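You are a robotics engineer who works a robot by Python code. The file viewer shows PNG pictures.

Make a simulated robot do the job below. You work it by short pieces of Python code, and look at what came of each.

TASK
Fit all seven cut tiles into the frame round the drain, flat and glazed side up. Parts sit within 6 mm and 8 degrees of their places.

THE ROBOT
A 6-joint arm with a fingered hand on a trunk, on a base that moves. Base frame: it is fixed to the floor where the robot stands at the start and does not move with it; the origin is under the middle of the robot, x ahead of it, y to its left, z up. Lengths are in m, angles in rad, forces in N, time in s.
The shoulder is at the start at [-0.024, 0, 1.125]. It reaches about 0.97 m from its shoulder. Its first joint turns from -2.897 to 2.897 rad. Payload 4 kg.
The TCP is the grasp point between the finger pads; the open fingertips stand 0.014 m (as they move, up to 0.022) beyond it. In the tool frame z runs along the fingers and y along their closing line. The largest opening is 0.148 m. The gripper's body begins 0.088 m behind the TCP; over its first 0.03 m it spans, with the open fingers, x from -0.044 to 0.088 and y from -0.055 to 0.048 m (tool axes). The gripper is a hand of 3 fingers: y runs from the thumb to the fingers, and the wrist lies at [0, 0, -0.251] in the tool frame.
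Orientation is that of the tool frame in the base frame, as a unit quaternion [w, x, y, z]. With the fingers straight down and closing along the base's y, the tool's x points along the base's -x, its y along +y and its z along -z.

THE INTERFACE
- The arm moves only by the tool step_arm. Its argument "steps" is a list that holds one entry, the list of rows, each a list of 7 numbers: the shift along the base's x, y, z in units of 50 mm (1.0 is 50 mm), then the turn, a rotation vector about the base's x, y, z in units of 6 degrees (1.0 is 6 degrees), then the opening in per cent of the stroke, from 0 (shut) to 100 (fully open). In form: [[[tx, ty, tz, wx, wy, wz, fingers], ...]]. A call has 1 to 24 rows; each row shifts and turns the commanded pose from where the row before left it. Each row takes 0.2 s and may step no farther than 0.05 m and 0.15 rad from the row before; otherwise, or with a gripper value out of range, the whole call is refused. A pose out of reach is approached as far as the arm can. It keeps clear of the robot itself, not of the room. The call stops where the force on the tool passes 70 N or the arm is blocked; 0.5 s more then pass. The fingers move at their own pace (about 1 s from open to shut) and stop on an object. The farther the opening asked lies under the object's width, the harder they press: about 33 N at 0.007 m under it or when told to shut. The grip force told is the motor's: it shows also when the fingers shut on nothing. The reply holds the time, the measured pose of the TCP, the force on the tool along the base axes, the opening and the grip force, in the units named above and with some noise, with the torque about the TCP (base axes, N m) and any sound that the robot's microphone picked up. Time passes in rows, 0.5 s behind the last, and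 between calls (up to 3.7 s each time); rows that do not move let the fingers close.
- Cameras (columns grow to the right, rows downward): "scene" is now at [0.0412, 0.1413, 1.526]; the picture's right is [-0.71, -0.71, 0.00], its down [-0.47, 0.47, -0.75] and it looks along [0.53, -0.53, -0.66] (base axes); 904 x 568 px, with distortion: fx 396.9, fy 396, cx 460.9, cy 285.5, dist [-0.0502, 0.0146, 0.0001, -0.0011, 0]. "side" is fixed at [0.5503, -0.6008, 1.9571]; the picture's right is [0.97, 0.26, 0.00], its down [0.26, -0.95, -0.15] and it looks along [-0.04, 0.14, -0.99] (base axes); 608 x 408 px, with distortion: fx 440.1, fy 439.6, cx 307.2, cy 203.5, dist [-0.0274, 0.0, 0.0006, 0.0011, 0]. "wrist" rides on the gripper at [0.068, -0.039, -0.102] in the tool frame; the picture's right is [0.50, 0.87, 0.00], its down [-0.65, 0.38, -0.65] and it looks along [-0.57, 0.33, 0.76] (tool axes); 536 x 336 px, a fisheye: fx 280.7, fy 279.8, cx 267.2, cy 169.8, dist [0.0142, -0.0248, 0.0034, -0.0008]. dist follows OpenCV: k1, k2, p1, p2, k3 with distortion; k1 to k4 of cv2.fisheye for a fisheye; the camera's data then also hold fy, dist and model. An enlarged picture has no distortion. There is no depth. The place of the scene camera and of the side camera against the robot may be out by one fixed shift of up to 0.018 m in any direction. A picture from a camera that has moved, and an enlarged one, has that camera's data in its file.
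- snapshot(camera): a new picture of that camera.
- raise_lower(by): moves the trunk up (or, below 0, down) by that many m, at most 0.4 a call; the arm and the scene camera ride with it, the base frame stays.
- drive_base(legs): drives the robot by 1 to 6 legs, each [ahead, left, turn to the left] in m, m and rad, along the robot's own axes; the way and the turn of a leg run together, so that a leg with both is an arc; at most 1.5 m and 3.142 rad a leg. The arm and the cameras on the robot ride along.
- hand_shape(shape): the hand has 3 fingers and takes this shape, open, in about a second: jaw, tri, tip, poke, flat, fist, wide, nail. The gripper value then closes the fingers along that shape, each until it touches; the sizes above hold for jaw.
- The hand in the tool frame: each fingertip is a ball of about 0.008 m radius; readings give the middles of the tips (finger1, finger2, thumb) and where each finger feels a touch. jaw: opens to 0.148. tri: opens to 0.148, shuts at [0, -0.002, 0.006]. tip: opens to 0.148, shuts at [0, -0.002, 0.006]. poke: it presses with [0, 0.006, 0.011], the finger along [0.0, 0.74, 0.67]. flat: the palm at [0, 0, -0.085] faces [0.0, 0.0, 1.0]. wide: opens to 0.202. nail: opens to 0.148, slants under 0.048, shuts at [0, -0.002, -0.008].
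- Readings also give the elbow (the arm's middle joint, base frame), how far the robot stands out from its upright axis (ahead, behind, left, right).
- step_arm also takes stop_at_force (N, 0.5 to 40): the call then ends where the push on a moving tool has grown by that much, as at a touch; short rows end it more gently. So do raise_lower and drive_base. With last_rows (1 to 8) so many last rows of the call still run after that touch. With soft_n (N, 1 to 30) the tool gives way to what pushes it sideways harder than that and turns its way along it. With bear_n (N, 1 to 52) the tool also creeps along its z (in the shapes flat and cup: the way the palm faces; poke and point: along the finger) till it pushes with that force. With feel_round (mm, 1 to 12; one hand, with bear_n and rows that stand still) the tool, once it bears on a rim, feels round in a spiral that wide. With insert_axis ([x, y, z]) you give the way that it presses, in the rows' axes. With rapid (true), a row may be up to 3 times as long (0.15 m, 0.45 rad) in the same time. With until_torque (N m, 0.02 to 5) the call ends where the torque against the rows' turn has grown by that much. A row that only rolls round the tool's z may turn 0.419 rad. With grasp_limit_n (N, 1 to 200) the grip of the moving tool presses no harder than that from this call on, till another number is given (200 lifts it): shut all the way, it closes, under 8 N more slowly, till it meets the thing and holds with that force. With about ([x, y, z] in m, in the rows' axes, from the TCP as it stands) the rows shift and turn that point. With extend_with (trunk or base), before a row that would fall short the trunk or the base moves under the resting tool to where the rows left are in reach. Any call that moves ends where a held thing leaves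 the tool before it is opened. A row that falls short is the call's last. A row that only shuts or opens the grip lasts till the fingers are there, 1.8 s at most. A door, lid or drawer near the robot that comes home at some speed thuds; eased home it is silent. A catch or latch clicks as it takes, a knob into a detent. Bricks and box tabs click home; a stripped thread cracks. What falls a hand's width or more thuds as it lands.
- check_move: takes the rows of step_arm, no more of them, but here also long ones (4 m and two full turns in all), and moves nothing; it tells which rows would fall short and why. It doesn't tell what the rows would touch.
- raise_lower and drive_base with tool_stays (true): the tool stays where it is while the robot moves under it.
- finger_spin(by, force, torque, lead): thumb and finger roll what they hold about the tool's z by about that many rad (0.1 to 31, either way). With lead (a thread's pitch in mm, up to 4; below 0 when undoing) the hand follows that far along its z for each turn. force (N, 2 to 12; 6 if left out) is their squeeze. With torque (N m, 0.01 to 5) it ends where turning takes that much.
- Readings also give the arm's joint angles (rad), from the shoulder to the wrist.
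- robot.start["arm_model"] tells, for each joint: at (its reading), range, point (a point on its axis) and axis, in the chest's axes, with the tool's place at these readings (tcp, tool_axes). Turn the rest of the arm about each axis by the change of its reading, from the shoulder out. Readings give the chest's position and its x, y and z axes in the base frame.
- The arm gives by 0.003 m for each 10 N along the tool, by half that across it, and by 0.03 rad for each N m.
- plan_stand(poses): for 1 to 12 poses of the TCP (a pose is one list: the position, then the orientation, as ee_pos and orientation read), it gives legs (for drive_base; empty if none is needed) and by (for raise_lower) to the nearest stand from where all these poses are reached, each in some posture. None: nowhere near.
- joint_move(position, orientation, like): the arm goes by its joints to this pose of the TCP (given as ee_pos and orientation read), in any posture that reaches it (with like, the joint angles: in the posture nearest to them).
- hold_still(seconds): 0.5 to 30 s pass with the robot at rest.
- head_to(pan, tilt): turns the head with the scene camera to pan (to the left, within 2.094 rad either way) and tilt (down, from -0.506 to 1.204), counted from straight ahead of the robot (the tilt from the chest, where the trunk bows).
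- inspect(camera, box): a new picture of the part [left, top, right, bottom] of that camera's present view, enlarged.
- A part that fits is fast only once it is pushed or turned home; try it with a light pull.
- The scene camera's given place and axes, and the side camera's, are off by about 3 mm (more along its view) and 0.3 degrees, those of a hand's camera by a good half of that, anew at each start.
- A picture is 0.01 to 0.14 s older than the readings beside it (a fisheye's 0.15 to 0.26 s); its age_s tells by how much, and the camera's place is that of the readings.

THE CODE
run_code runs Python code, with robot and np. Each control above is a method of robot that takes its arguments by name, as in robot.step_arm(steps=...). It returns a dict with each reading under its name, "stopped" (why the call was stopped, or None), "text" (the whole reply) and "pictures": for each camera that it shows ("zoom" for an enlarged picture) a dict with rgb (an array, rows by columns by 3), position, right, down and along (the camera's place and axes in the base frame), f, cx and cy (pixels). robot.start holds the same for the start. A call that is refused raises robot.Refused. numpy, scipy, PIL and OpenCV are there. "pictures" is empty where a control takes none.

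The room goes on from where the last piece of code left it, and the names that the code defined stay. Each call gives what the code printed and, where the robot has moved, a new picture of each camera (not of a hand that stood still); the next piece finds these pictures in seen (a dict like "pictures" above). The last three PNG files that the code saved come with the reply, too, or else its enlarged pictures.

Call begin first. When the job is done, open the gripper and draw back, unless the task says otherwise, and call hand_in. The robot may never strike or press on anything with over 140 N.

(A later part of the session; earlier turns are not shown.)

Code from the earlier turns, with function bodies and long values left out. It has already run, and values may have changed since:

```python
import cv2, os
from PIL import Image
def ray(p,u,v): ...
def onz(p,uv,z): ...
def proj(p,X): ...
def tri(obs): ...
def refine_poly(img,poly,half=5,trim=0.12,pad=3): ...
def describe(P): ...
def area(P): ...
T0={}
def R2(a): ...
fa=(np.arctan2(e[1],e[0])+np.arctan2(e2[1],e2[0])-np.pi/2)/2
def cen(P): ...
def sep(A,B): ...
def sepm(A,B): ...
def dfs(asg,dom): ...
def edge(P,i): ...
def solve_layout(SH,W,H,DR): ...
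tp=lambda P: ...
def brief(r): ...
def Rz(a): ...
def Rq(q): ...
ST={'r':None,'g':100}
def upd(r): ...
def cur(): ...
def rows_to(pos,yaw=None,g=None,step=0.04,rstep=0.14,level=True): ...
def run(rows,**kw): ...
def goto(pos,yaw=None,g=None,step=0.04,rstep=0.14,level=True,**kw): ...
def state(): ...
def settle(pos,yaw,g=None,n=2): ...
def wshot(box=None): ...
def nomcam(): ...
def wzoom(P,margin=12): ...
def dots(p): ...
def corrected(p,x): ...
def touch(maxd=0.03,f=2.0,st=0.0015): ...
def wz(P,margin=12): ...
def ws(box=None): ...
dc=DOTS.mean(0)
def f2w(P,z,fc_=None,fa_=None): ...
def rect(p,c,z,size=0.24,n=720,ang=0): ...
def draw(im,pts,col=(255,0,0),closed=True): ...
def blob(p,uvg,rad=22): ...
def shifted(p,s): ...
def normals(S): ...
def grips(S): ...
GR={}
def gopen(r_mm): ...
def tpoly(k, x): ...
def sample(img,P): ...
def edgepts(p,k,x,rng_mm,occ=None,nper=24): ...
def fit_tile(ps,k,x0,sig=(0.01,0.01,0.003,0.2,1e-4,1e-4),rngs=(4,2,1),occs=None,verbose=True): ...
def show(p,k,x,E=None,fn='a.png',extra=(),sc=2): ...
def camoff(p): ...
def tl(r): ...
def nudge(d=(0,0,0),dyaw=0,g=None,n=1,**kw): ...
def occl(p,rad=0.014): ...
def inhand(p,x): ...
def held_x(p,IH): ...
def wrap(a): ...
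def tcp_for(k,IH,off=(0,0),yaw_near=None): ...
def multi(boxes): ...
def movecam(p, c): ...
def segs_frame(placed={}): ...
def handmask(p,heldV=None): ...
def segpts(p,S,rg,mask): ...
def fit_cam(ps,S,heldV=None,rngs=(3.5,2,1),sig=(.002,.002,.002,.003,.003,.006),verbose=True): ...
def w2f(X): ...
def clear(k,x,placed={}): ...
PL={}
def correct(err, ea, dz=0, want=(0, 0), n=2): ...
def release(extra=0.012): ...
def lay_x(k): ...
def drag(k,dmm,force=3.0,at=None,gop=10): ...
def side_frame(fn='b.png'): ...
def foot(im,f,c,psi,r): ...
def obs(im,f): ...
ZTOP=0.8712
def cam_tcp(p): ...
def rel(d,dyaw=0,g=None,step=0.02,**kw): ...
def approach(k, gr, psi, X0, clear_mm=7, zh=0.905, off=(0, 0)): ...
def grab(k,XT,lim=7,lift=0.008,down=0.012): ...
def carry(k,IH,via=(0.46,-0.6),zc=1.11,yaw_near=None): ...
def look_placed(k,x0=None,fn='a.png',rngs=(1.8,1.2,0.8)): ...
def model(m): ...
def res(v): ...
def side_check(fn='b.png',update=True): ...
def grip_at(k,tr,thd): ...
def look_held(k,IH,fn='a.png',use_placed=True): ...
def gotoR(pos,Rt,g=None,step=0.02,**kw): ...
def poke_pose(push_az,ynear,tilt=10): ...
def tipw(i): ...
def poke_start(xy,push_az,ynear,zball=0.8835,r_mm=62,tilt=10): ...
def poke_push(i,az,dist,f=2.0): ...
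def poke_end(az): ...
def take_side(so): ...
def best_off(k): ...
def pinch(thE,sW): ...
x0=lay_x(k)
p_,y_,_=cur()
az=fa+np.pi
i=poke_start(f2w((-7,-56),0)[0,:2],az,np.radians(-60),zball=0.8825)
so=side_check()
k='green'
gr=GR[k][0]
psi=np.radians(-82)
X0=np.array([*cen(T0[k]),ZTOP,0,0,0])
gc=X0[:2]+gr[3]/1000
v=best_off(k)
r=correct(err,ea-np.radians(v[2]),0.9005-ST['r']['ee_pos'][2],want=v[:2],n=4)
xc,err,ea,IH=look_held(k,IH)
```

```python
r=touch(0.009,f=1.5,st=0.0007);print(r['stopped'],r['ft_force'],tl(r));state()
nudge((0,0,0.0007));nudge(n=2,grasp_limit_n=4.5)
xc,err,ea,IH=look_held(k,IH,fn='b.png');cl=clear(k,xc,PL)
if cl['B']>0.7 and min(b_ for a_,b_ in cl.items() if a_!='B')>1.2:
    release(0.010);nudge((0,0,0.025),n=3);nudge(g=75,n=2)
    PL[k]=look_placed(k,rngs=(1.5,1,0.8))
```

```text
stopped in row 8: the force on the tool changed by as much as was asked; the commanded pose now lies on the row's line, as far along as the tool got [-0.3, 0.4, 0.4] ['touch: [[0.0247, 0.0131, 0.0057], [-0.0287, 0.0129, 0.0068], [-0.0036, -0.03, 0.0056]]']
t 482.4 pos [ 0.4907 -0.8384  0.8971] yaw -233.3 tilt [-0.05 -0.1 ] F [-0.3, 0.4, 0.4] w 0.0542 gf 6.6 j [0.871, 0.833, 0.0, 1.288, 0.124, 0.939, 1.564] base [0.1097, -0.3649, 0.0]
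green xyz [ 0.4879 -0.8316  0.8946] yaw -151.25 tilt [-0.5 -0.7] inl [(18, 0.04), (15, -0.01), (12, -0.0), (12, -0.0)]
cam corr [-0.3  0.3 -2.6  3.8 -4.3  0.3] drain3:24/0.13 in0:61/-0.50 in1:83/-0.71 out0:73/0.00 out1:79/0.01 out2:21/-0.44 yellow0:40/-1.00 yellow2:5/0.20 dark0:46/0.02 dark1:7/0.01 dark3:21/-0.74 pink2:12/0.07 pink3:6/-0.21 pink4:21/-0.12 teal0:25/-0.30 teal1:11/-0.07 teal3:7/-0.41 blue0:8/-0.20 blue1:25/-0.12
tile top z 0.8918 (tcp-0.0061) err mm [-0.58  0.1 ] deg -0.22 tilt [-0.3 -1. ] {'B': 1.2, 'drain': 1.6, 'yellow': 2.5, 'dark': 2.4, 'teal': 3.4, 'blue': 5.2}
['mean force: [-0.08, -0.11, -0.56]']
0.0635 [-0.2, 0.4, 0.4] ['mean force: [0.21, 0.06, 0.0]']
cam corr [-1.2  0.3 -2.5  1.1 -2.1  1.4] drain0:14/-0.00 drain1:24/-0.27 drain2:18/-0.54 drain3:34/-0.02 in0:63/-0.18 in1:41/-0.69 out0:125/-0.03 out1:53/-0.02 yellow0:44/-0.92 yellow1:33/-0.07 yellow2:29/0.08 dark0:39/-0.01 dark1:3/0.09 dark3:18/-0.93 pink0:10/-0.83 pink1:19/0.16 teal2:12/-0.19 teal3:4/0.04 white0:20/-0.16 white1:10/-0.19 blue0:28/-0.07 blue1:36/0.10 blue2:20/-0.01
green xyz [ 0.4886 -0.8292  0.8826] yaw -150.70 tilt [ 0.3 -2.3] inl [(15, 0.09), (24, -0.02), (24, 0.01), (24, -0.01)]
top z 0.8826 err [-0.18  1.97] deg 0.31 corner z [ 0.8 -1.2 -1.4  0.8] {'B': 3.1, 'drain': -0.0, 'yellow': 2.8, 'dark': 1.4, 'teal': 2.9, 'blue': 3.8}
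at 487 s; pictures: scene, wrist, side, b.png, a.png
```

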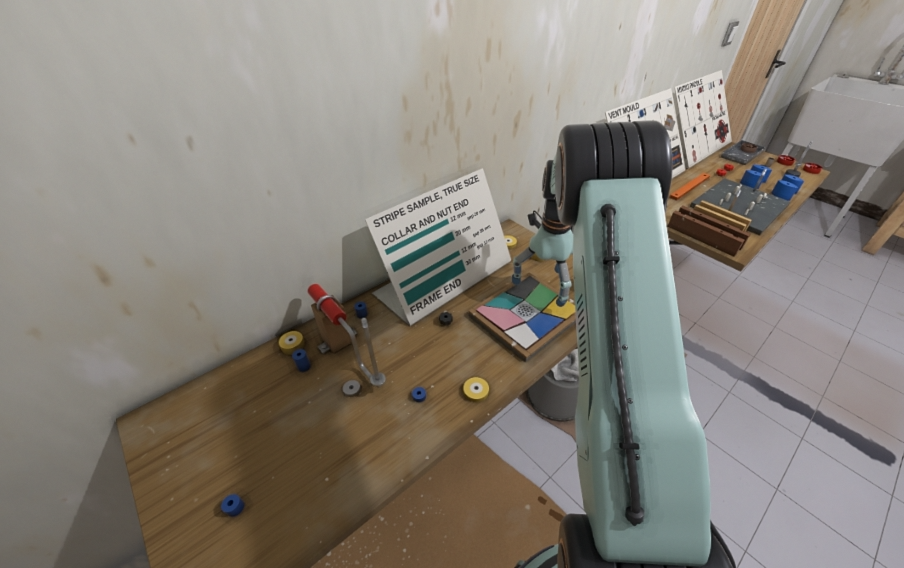

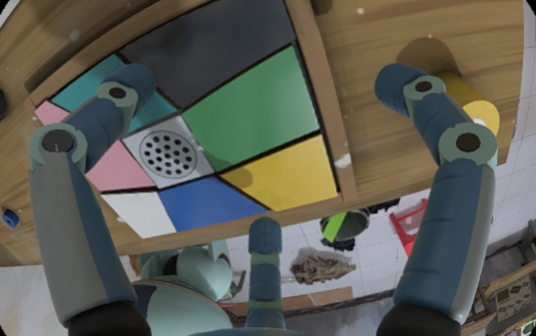

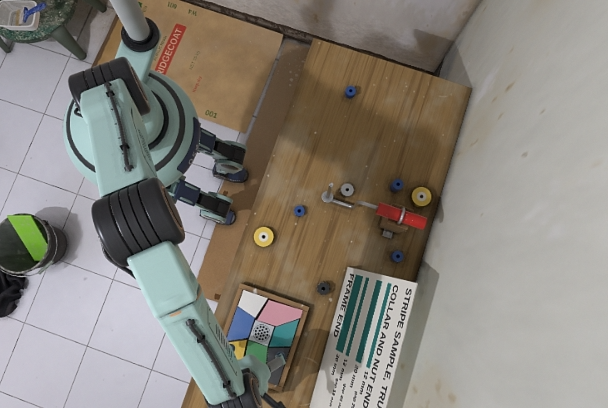

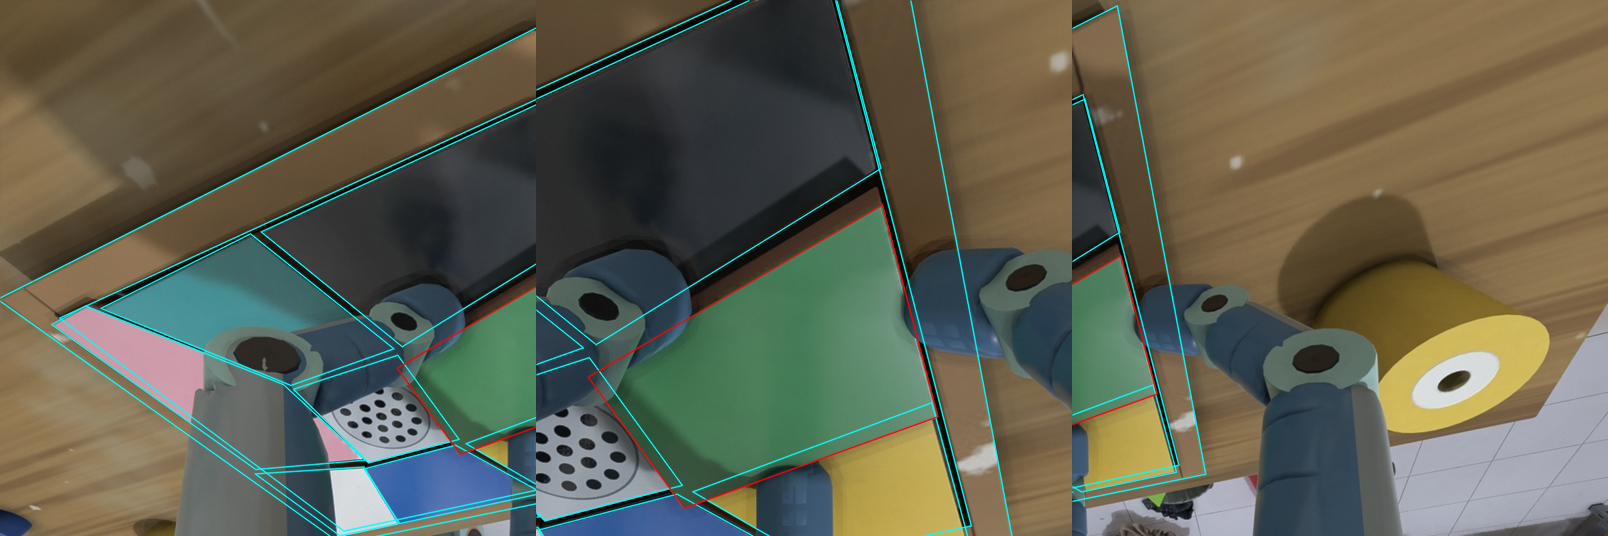

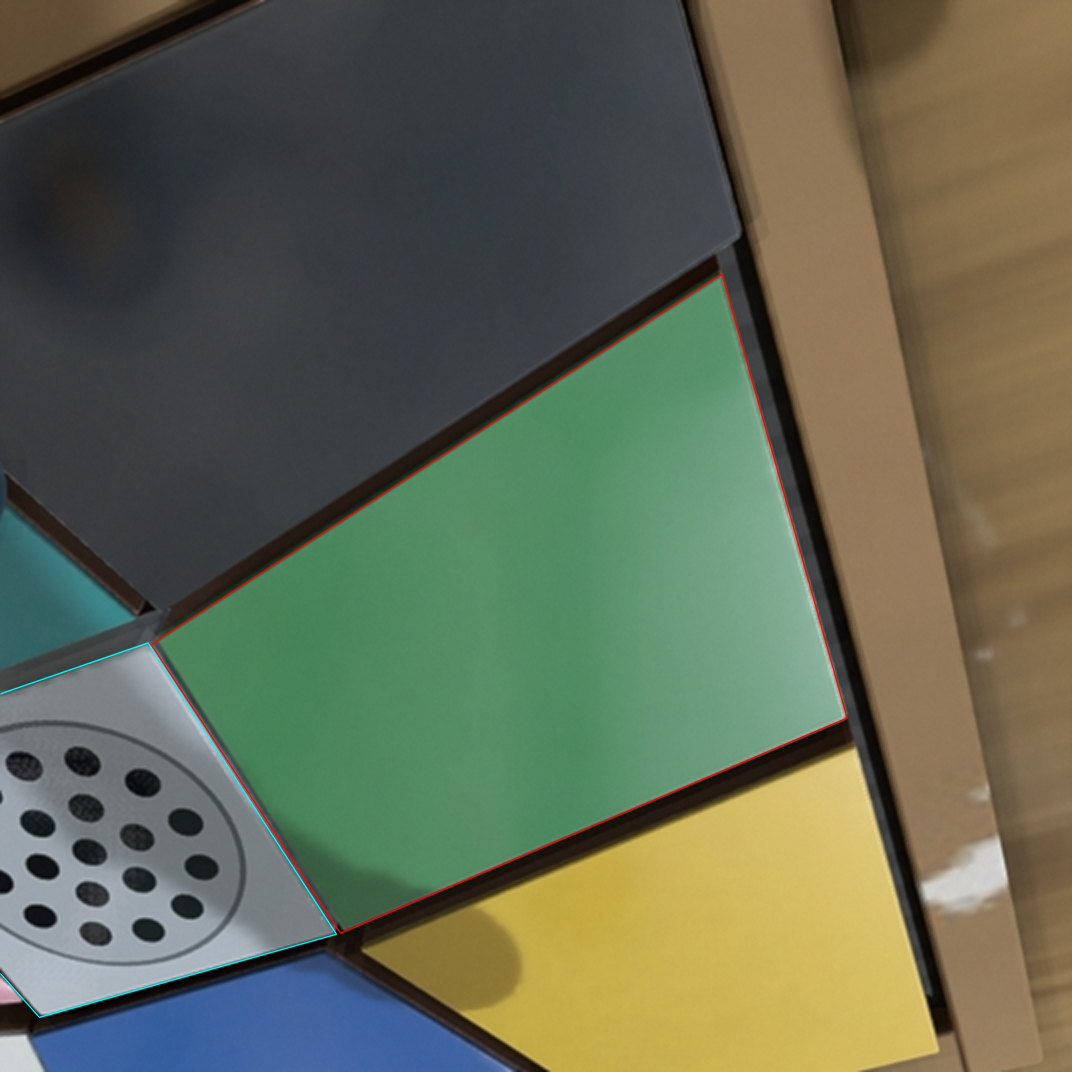

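```python
p_,y_,_=cur();goto([*p_[:2],0.96],y_);goto([0.47,-0.78,0.96],np.radians(-120),g=10)
def press(xy,f=5):
    goto([*xy,0.912],np.radians(-120),step=0.03);goto([*xy,0.902],np.radians(-120))
    r=touch(0.010,f=1.5,st=0.001);z0=r['ee_pos'][2]
    r=nudge(n=4,bear_n=f);z1=r['ee_pos'][2];zc=cam_tcp(ws())[2];t=tl(r)
    nudge((0,0,0.014),n=2);return z0,z1,round(zc,4),t
print('drain',press(dc[:2]+[0,0.001]))
for kk in ('green','dark','teal','pink','white','blue','yellow'):
    print(kk,press(PL[kk][:2]+[0,0.001]))
```

```text
drain (0.8975, 0.8957, np.float64(0.8959), ['mean force: [0.08, 0.34, 3.62]', 'touch: [[0.0127, 0.0054, 0.0148], -, [-0.0011, -0.0177, 0.0151]]'])
green (0.8978, 0.8968, np.float64(0.8964), ['mean force: [-0.18, 0.14, 4.21]', 'touch: [-, -, [0.0015, -0.0162, 0.0145]]'])
dark (0.8968, 0.8967, np.float64(0.8963), ['mean force: [-0.65, 0.4, 3.77]', 'touch: [[0.0111, 0.0088, 0.0151], [-0.0106, 0.0089, 0.0152], [0.0023, -0.0167, 0.014]]'])
teal (0.8977, 0.8976, np.float64(0.8964), ['mean force: [0.07, 0.13, 4.3]', 'touch: [[0.0109, 0.0074, 0.0153], -, [0.0015, -0.0176, 0.0159]]'])
pink (0.8971, 0.8967, np.float64(0.8963), ['mean force: [0.28, 0.03, 3.96]', 'touch: [[0.0121, 0.0076, 0.015], -, [0.0011, -0.0159, 0.0157]]'])
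white (0.8971, 0.8972, np.float64(0.898), ['mean force: [-0.08, 0.07, 4.38]', 'touch: [[0.0119, 0.0072, 0.0151], -, [-0.0004, -0.0171, 0.0145]]'])
blue (0.8978, 0.8969, np.float64(0.8971), ['mean force: [-0.15, 0.11, 4.4]', 'touch: [[0.012, 0.0067, 0.0154], -, [0.001, -0.0157, 0.0143]]'])
yellow (0.8963, 0.8961, np.float64(0.8971), ['mean force: [-0.47, 0.61, 4.39]', 'touch: [[0.0099, 0.0091, 0.0155], -, [-0.0007, -0.0159, 0.0148]]'])
at 534 s; pictures: scene, wrist, side
```

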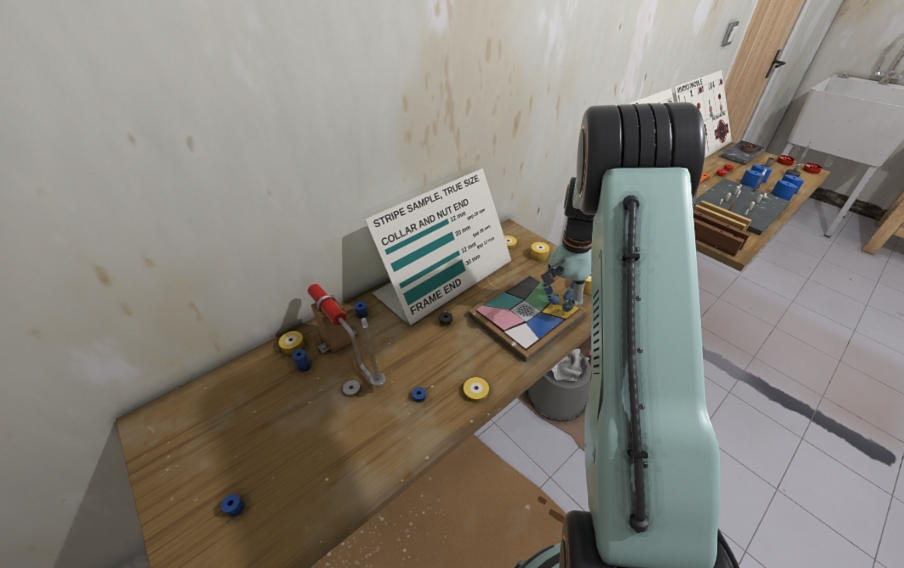

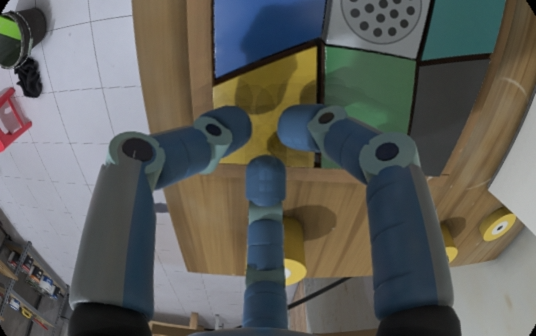

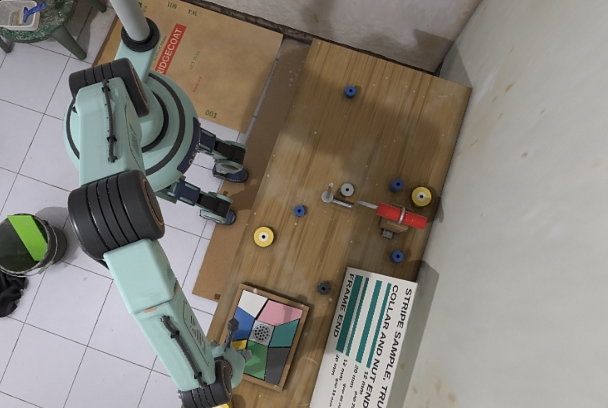

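```python
p_,y_,_=cur();goto([*p_[:2],0.96],y_)
az=fa-np.pi/2
i=poke_start(f2w((-52,14),0)[0,:2],az,np.radians(-70),zball=0.897,r_mm=82,tilt=4)
r=touch(0.012,f=1.5,st=0.001);print(r['ee_pos'],tl(r),r['fingertips'])
r=nudge(n=5,bear_n=7);print(r['ee_pos'],tl(r),r['fingertips'],w2f(tipw(i)))
r=nudge(np.array([np.cos(az),np.sin(az),0])*0.009,n=9,bear_n=7);print(r['ee_pos'],r['ft_force'],tl(r),r['fingertips'],w2f(tipw(i)))
nudge((0,0,0.006),n=3);nudge((0,0,0.025),n=2);nudge(n=2)
PL['blue']=look_placed('blue',rngs=(1.5,1,0.7))
```

```text
finger 0 yaw -64.0 None [-52.3  14.5] 0.8969 []
[0.4306, -0.8412, 0.9006] ['touch: [[0.0717, 0.041, 0.0116], -, -]'] [[0.0711, 0.0404, 0.0063], [-0.0703, 0.0413, 0.006], [-0.0003, -0.0818, 0.0061]]
[0.4306, -0.841, 0.898] ['mean force: [-0.47, -0.49, 3.82]', 'touch: [[0.0754, 0.0428, 0.0109], -, -]'] [[0.0719, 0.0421, 0.0047], [-0.0703, 0.0413, 0.006], [-0.0003, -0.0818, 0.0061]] [-50.0732  15.7185]
[0.4299, -0.8483, 0.897] [0.2, 5.2, 7.6] ['touch: [[0.0751, 0.0432, 0.011], -, -]'] [[0.0733, 0.0433, 0.0048], [-0.0703, 0.0413, 0.006], [-0.0003, -0.0818, 0.0061]] [-49.8595  10.2666]
cam corr [ 1.9 -0.2 -3.8  0.7 -0.  -3.1] drain0:34/0.12 drain1:16/-0.41 in0:53/-0.74 in3:28/-0.33 out0:62/-0.34 out3:82/0.01 yellow0:17/1.23 yellow1:51/0.04 yellow3:18/-1.21 dark1:18/-0.11 dark2:35/-0.19 dark3:11/-0.72 teal2:14/0.06 teal3:19/-0.08 green0:36/0.09 green1:52/-1.03 green2:20/0.08 green3:37/-0.57
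blue xyz [ 0.4335 -0.7647  0.8824] yaw 298.38 tilt [-0.   0.6] inl [(0, None), (4, -0.01), (19, -0.0), (22, -0.0)]
top z 0.8824 err [0.21 2.33] deg 0.41 corner z [-0.1 -0.7 -0.7 -0.2] {'L': 1.6, 'drain': 2.2, 'yellow': 1.9, 'pink': 4.6, 'white': 0.6, 'green': 2.4}
at 550 s; pictures: scene, wrist, side, a.png
```

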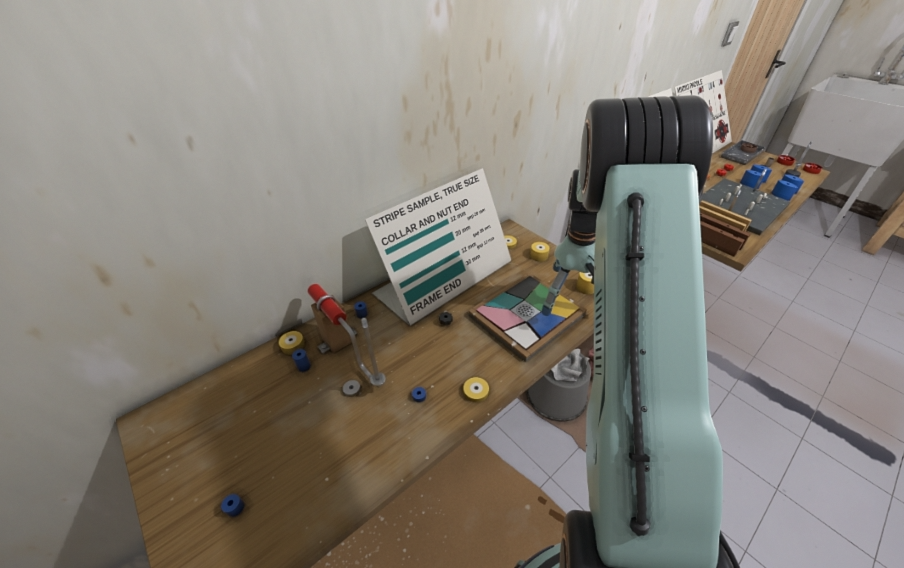

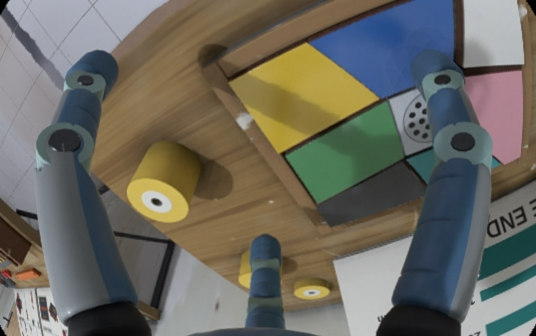

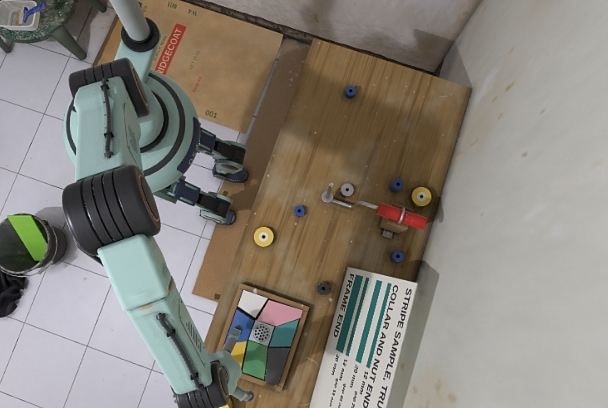

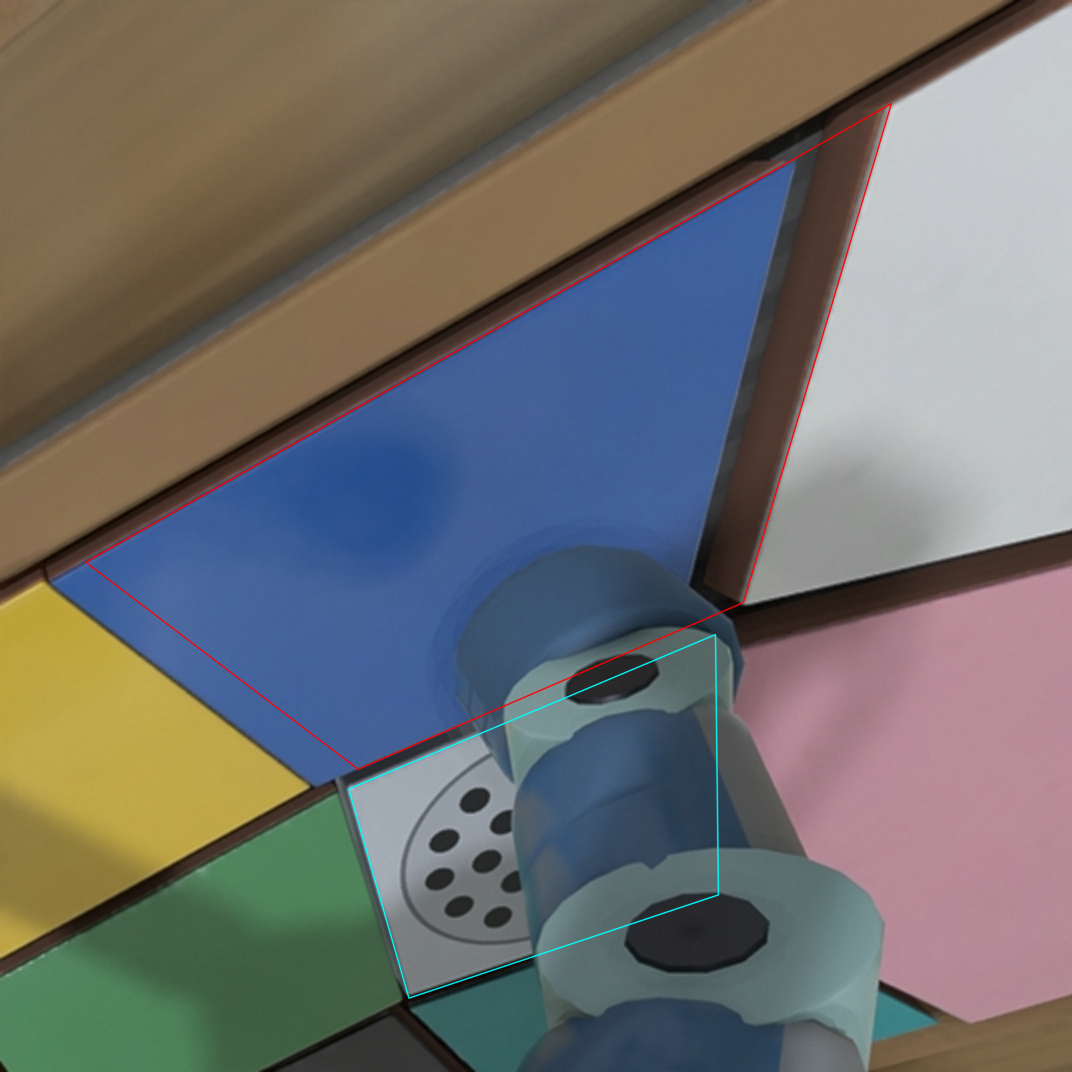

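```python
p_,y_,_=cur();goto([*p_[:2],0.97],y_);goto([0.42,-0.6,1.12],np.radians(-80));goto([0.40,-0.42,1.12],np.radians(-80));upd(robot.hold_still(seconds=0.5))
PL['blue']=lay_x('blue');PL['blue'][:2]+=R2(fa)@[0,-0.0025]
PL['yellow']=lay_x('yellow');PL['yellow'][:2]+=R2(fa)@[-0.0003,-0.0008]
so=side_check()
```

```text
drain off [-0.94 -0.57]
yellow side err [-0.24 -2.53] deg 0.11 | wrist [-0.3 -0.8]
dark side err [ 0.74 -1.4 ] deg 0.30 | wrist [ 0.36 -1.51]
pink side err [ 1.56 -0.15] deg 1.78 | wrist [ 1.31 -0.42]
teal side err [ 0.24 -0.04] deg 0.89 | wrist [ 0.05 -0.26]
white side err [0.17 1.44] deg -0.08 | wrist [-0.11  1.43]
blue side err [ 0.09 -4.36] deg 0.21 | wrist [-0.  -2.5]
green side err [0.43 1.29] deg 0.87 | wrist [-0.18  1.97]
at 555 s; pictures: scene, wrist, side, b.png
```

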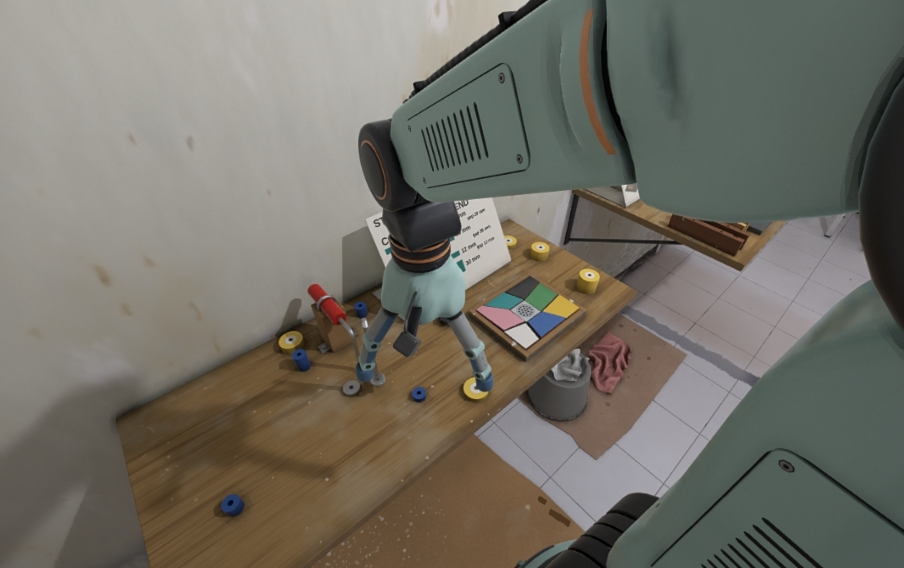

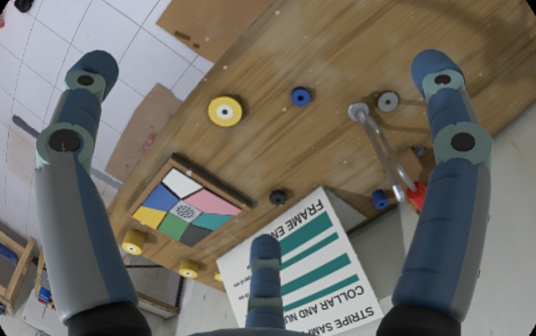

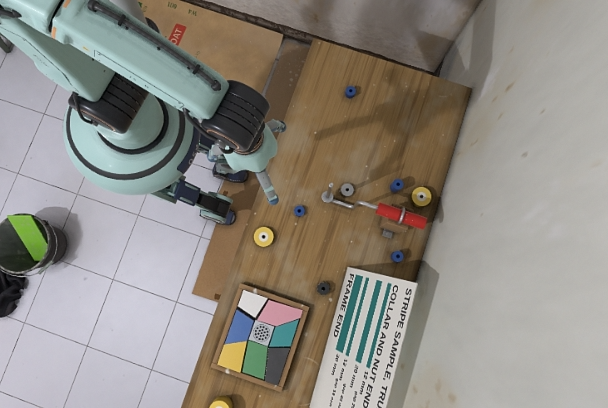

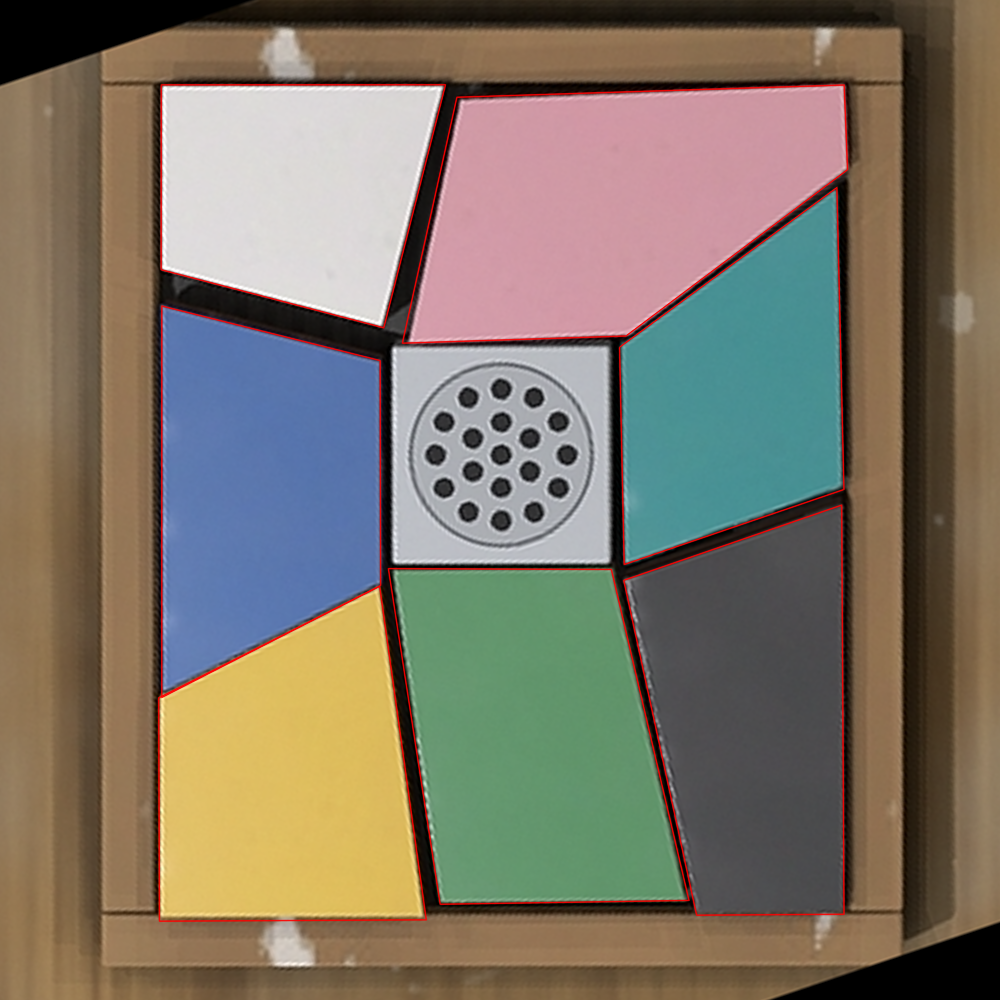

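```python
take_side(so)
def pad_drag(k,d,at=None,ynear=-100,f=6):
    d=np.array(d,float);az=fa+np.arctan2(d[1],d[0]);c=w2f(PL[k][:3]) if at is None else np.array(at)
    i=poke_start(f2w(c,0)[0,:2],az,np.radians(ynear),zball=0.897,r_mm=82,tilt=4)
    r=touch(0.012,f=1.5,st=0.001);r=nudge(n=5,bear_n=f);a0=w2f(tipw(i));print(tl(r))
    L=np.linalg.norm(d)/1000
    r=nudge(np.array([np.cos(az),np.sin(az),0])*L,n=max(3,int(L/0.001)),bear_n=f);print(r['ft_force'],'tip moved',w2f(tipw(i))-a0)
    nudge((0,0,0.006),n=3);nudge((0,0,0.025),n=2);p_,y_,_=cur();goto([*p_[:2],0.96],y_)
    PL[k][:2]+=R2(fa)@d/1000
def park_check():
    p_,y_,_=cur();goto([0.42,-0.62,1.12],np.radians(-100));goto([0.40,-0.42,1.12],np.radians(-100));upd(robot.hold_still(seconds=0.5))
    return side_check()
goto([0.42,-0.62,1.12],np.radians(-100))
pad_drag('blue',(0,4.6))
pad_drag('yellow',(0,2.3))
so=park_check()
```

```text
finger 1 yaw -124.0 None [-54.6   0.8] 0.8977 []
['mean force: [-0.02, 0.48, 3.54]', 'touch: [-, [-0.0747, 0.0428, 0.0112], -]']
[0.5, -2.4, 4.5] tip moved [-0.0674  1.3295]
finger 1 yaw -124.0 None [-48.6 -62.9] 0.897 []
['mean force: [-0.08, 0.88, 3.5]', 'touch: [-, [-0.0737, 0.0415, 0.0111], -]']
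[0.3, -0.6, 3.8] tip moved [-0.0823 -0.0006]
drain off [-0.92 -0.57]
yellow side err [-0.28 -0.04] deg -0.08 | wrist [-0.54 -0.53]
dark side err [ 0.72 -1.4 ] deg 0.30 | wrist [ 0.44 -1.7 ]
pink side err [ 1.54 -0.15] deg 1.78 | wrist [ 1.26 -0.45]
teal side err [ 0.22 -0.04] deg 0.89 | wrist [-0.06 -0.34]
white side err [0.15 1.47] deg -0.07 | wrist [-0.13  1.14]
blue side err [0.71 2.14] deg -0.06 | wrist [-0.21 -0.06]
green side err [0.41 1.29] deg 0.87 | wrist [0.13 0.99]
at 587 s; pictures: scene, wrist, side, b.png
```

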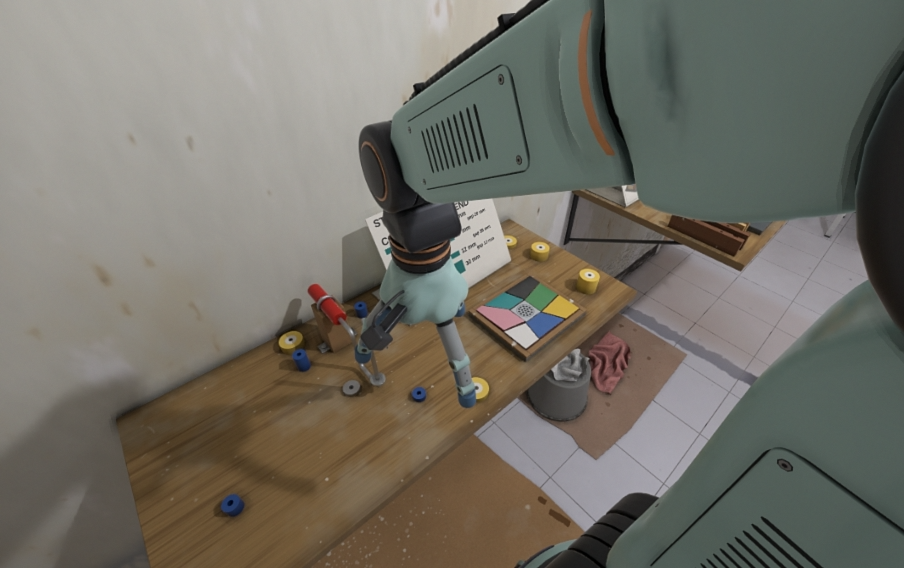

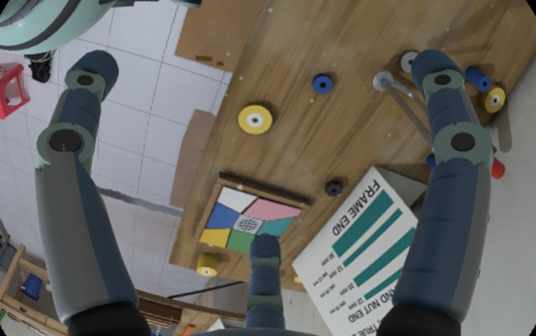

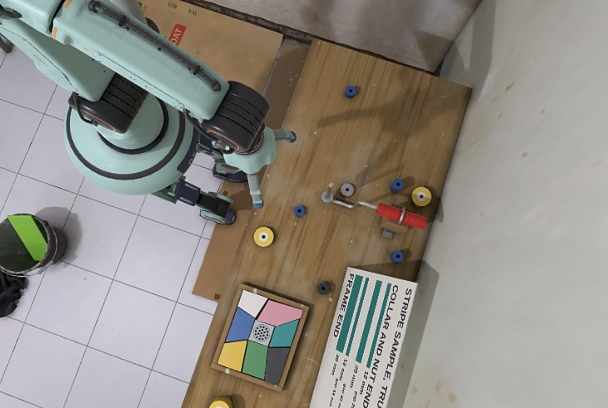

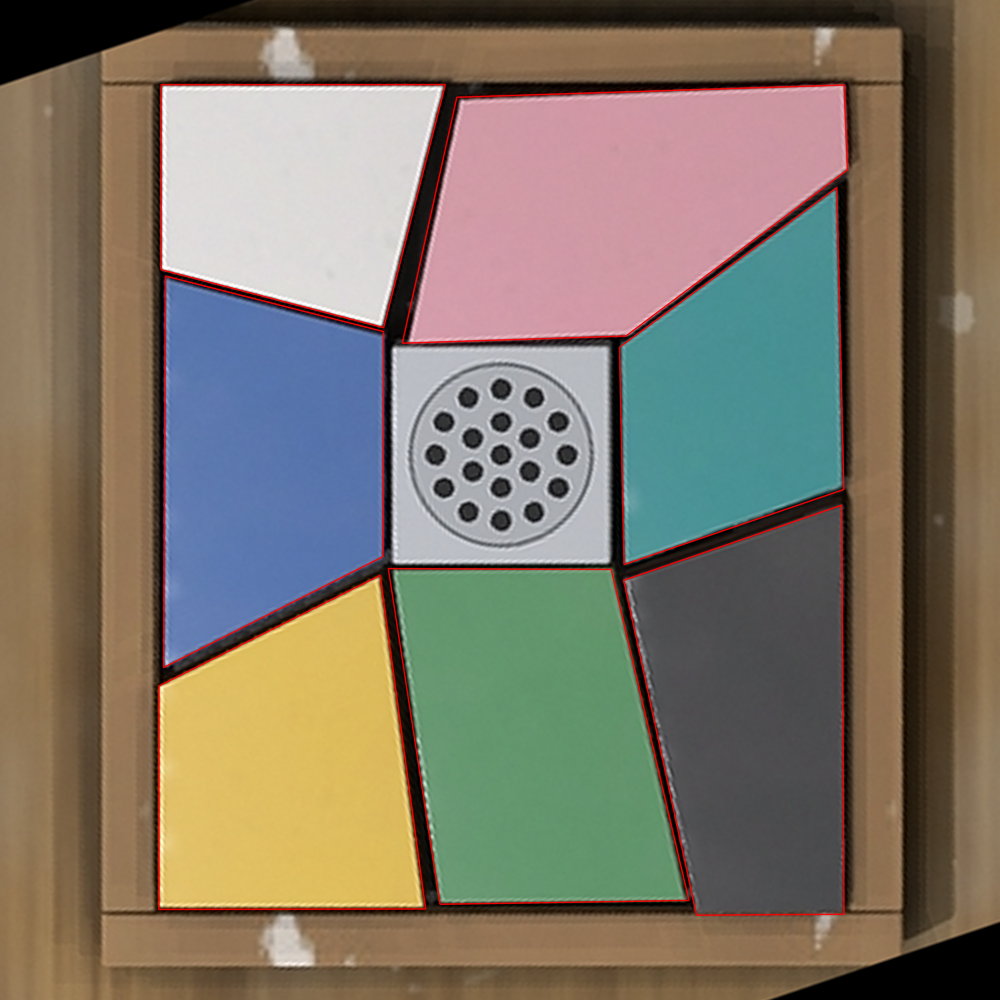

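```python
goto([0.36,-0.30,1.16],np.radians(-90),g=100);goto([0.30,-0.62,1.18],np.radians(-90));goto([0.22,-0.72,1.18],np.radians(-90));upd(robot.hold_still(seconds=1));state()
now=robot.snapshot(camera='side')['pictures']['side']['rgb'];old=robot.start['pictures']['side']['rgb']
a_=cv2.resize(old[60:408,180:480],None,fx=2.5,fy=2.5,interpolation=cv2.INTER_CUBIC);b_=cv2.resize(now[60:408,180:480],None,fx=2.5,fy=2.5,interpolation=cv2.INTER_CUBIC)
Image.fromarray(np.hstack([a_,b_])).save('a.png')
z=robot.inspect(camera='scene',box=[450,262,602,362])['pictures']['zoom'];Image.fromarray(z['rgb']).save('b.png')
```

```text
!! None ["out of reach, approached as far as the arm can: row 5 (row 5: the arm would meet the robot's body; short by 0.025 m and 0.0 rad)"]
!! None ["out of reach, approached as far as the arm can: row 1 (row 1: the arm would meet the robot's body; short by 0.036 m and 0.0 rad)"]
t 591.3 pos [ 0.331  -0.4538  1.1682] yaw -90.0 tilt [0.08 0.24] F [-0.7, 0.2, 0.2] w 0.1464 gf 0.0 j [0.408, -0.436, 0.0, 2.208, 0.059, 1.248, -0.422] base [0.1097, -0.3649, 0.0]
at 591 s; pictures: scene, wrist, side, a.png, b.png
```

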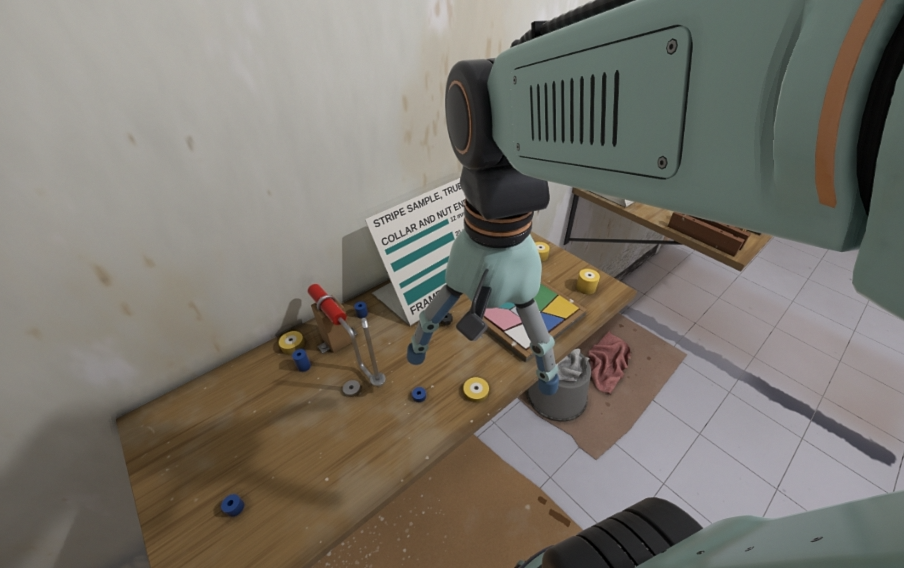

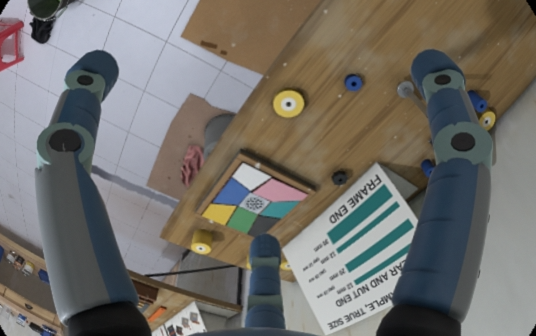

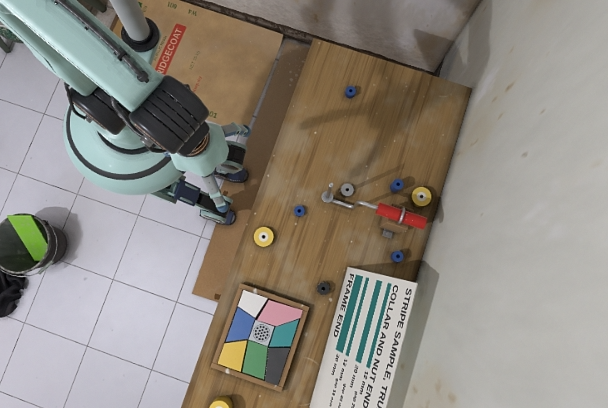

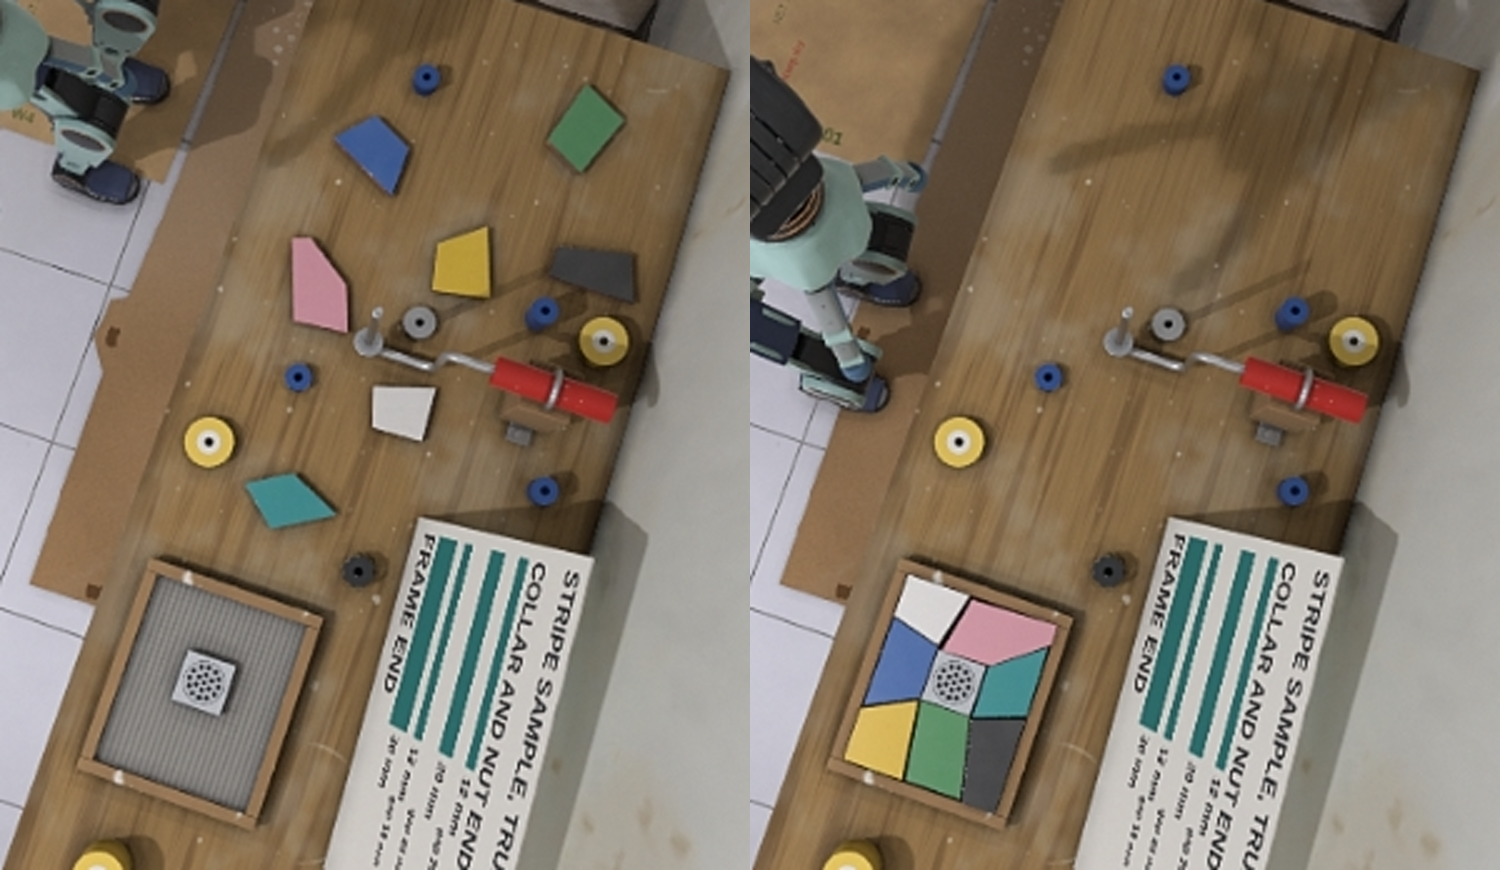

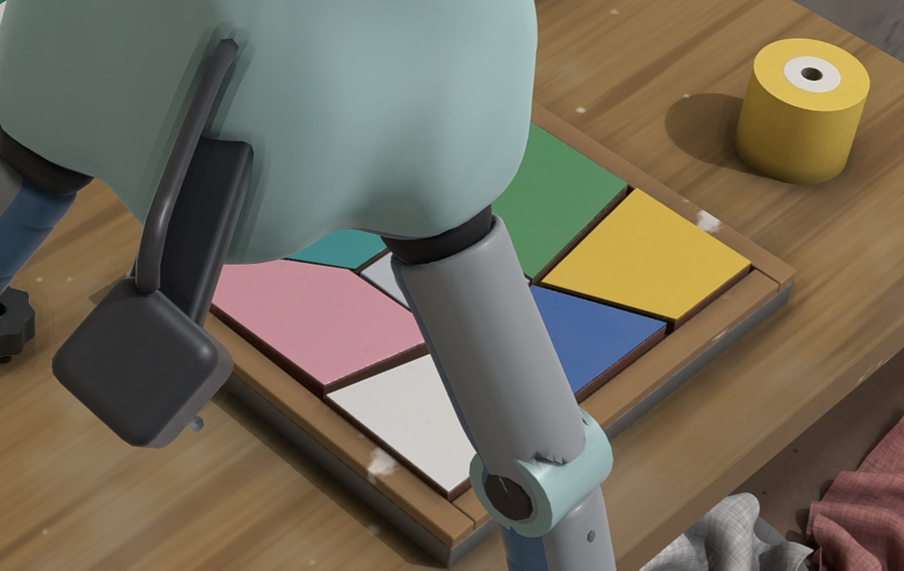

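```python
goto([0.42,-0.40,1.17],np.radians(-90));upd(robot.hold_still(seconds=1));state()
z=robot.inspect(camera='scene',box=[450,262,602,362])['pictures']['zoom'];Image.fromarray(z['rgb']).save('a.png')
take_side(so);so=side_check()
```

```text
t 593.5 pos [ 0.4198 -0.3997  1.1701] yaw -90.0 tilt [0.08 0.24] F [0.4, 0.5, 1.0] w 0.1464 gf 0.1 j [0.117, -0.237, 0.0, 2.021, 0.019, 1.223, -0.122] base [0.1097, -0.3649, 0.0]
drain off [-0.92 -0.57]
yellow side err [-0.28 -0.04] deg -0.08 | wrist [-0.58 -0.34]
dark side err [ 0.72 -1.4 ] deg 0.30 | wrist [ 0.42 -1.7 ]
pink side err [ 1.54 -0.15] deg 1.78 | wrist [ 1.24 -0.45]
teal side err [ 0.22 -0.04] deg 0.89 | wrist [-0.08 -0.34]
white side err [0.15 1.47] deg -0.07 | wrist [-0.15  1.17]
blue side err [0.71 2.15] deg -0.06 | wrist [0.41 1.84]
green side err [0.41 1.29] deg 0.87 | wrist [0.11 0.99]
at 594 s; pictures: scene, wrist, side, a.png, b.png
```

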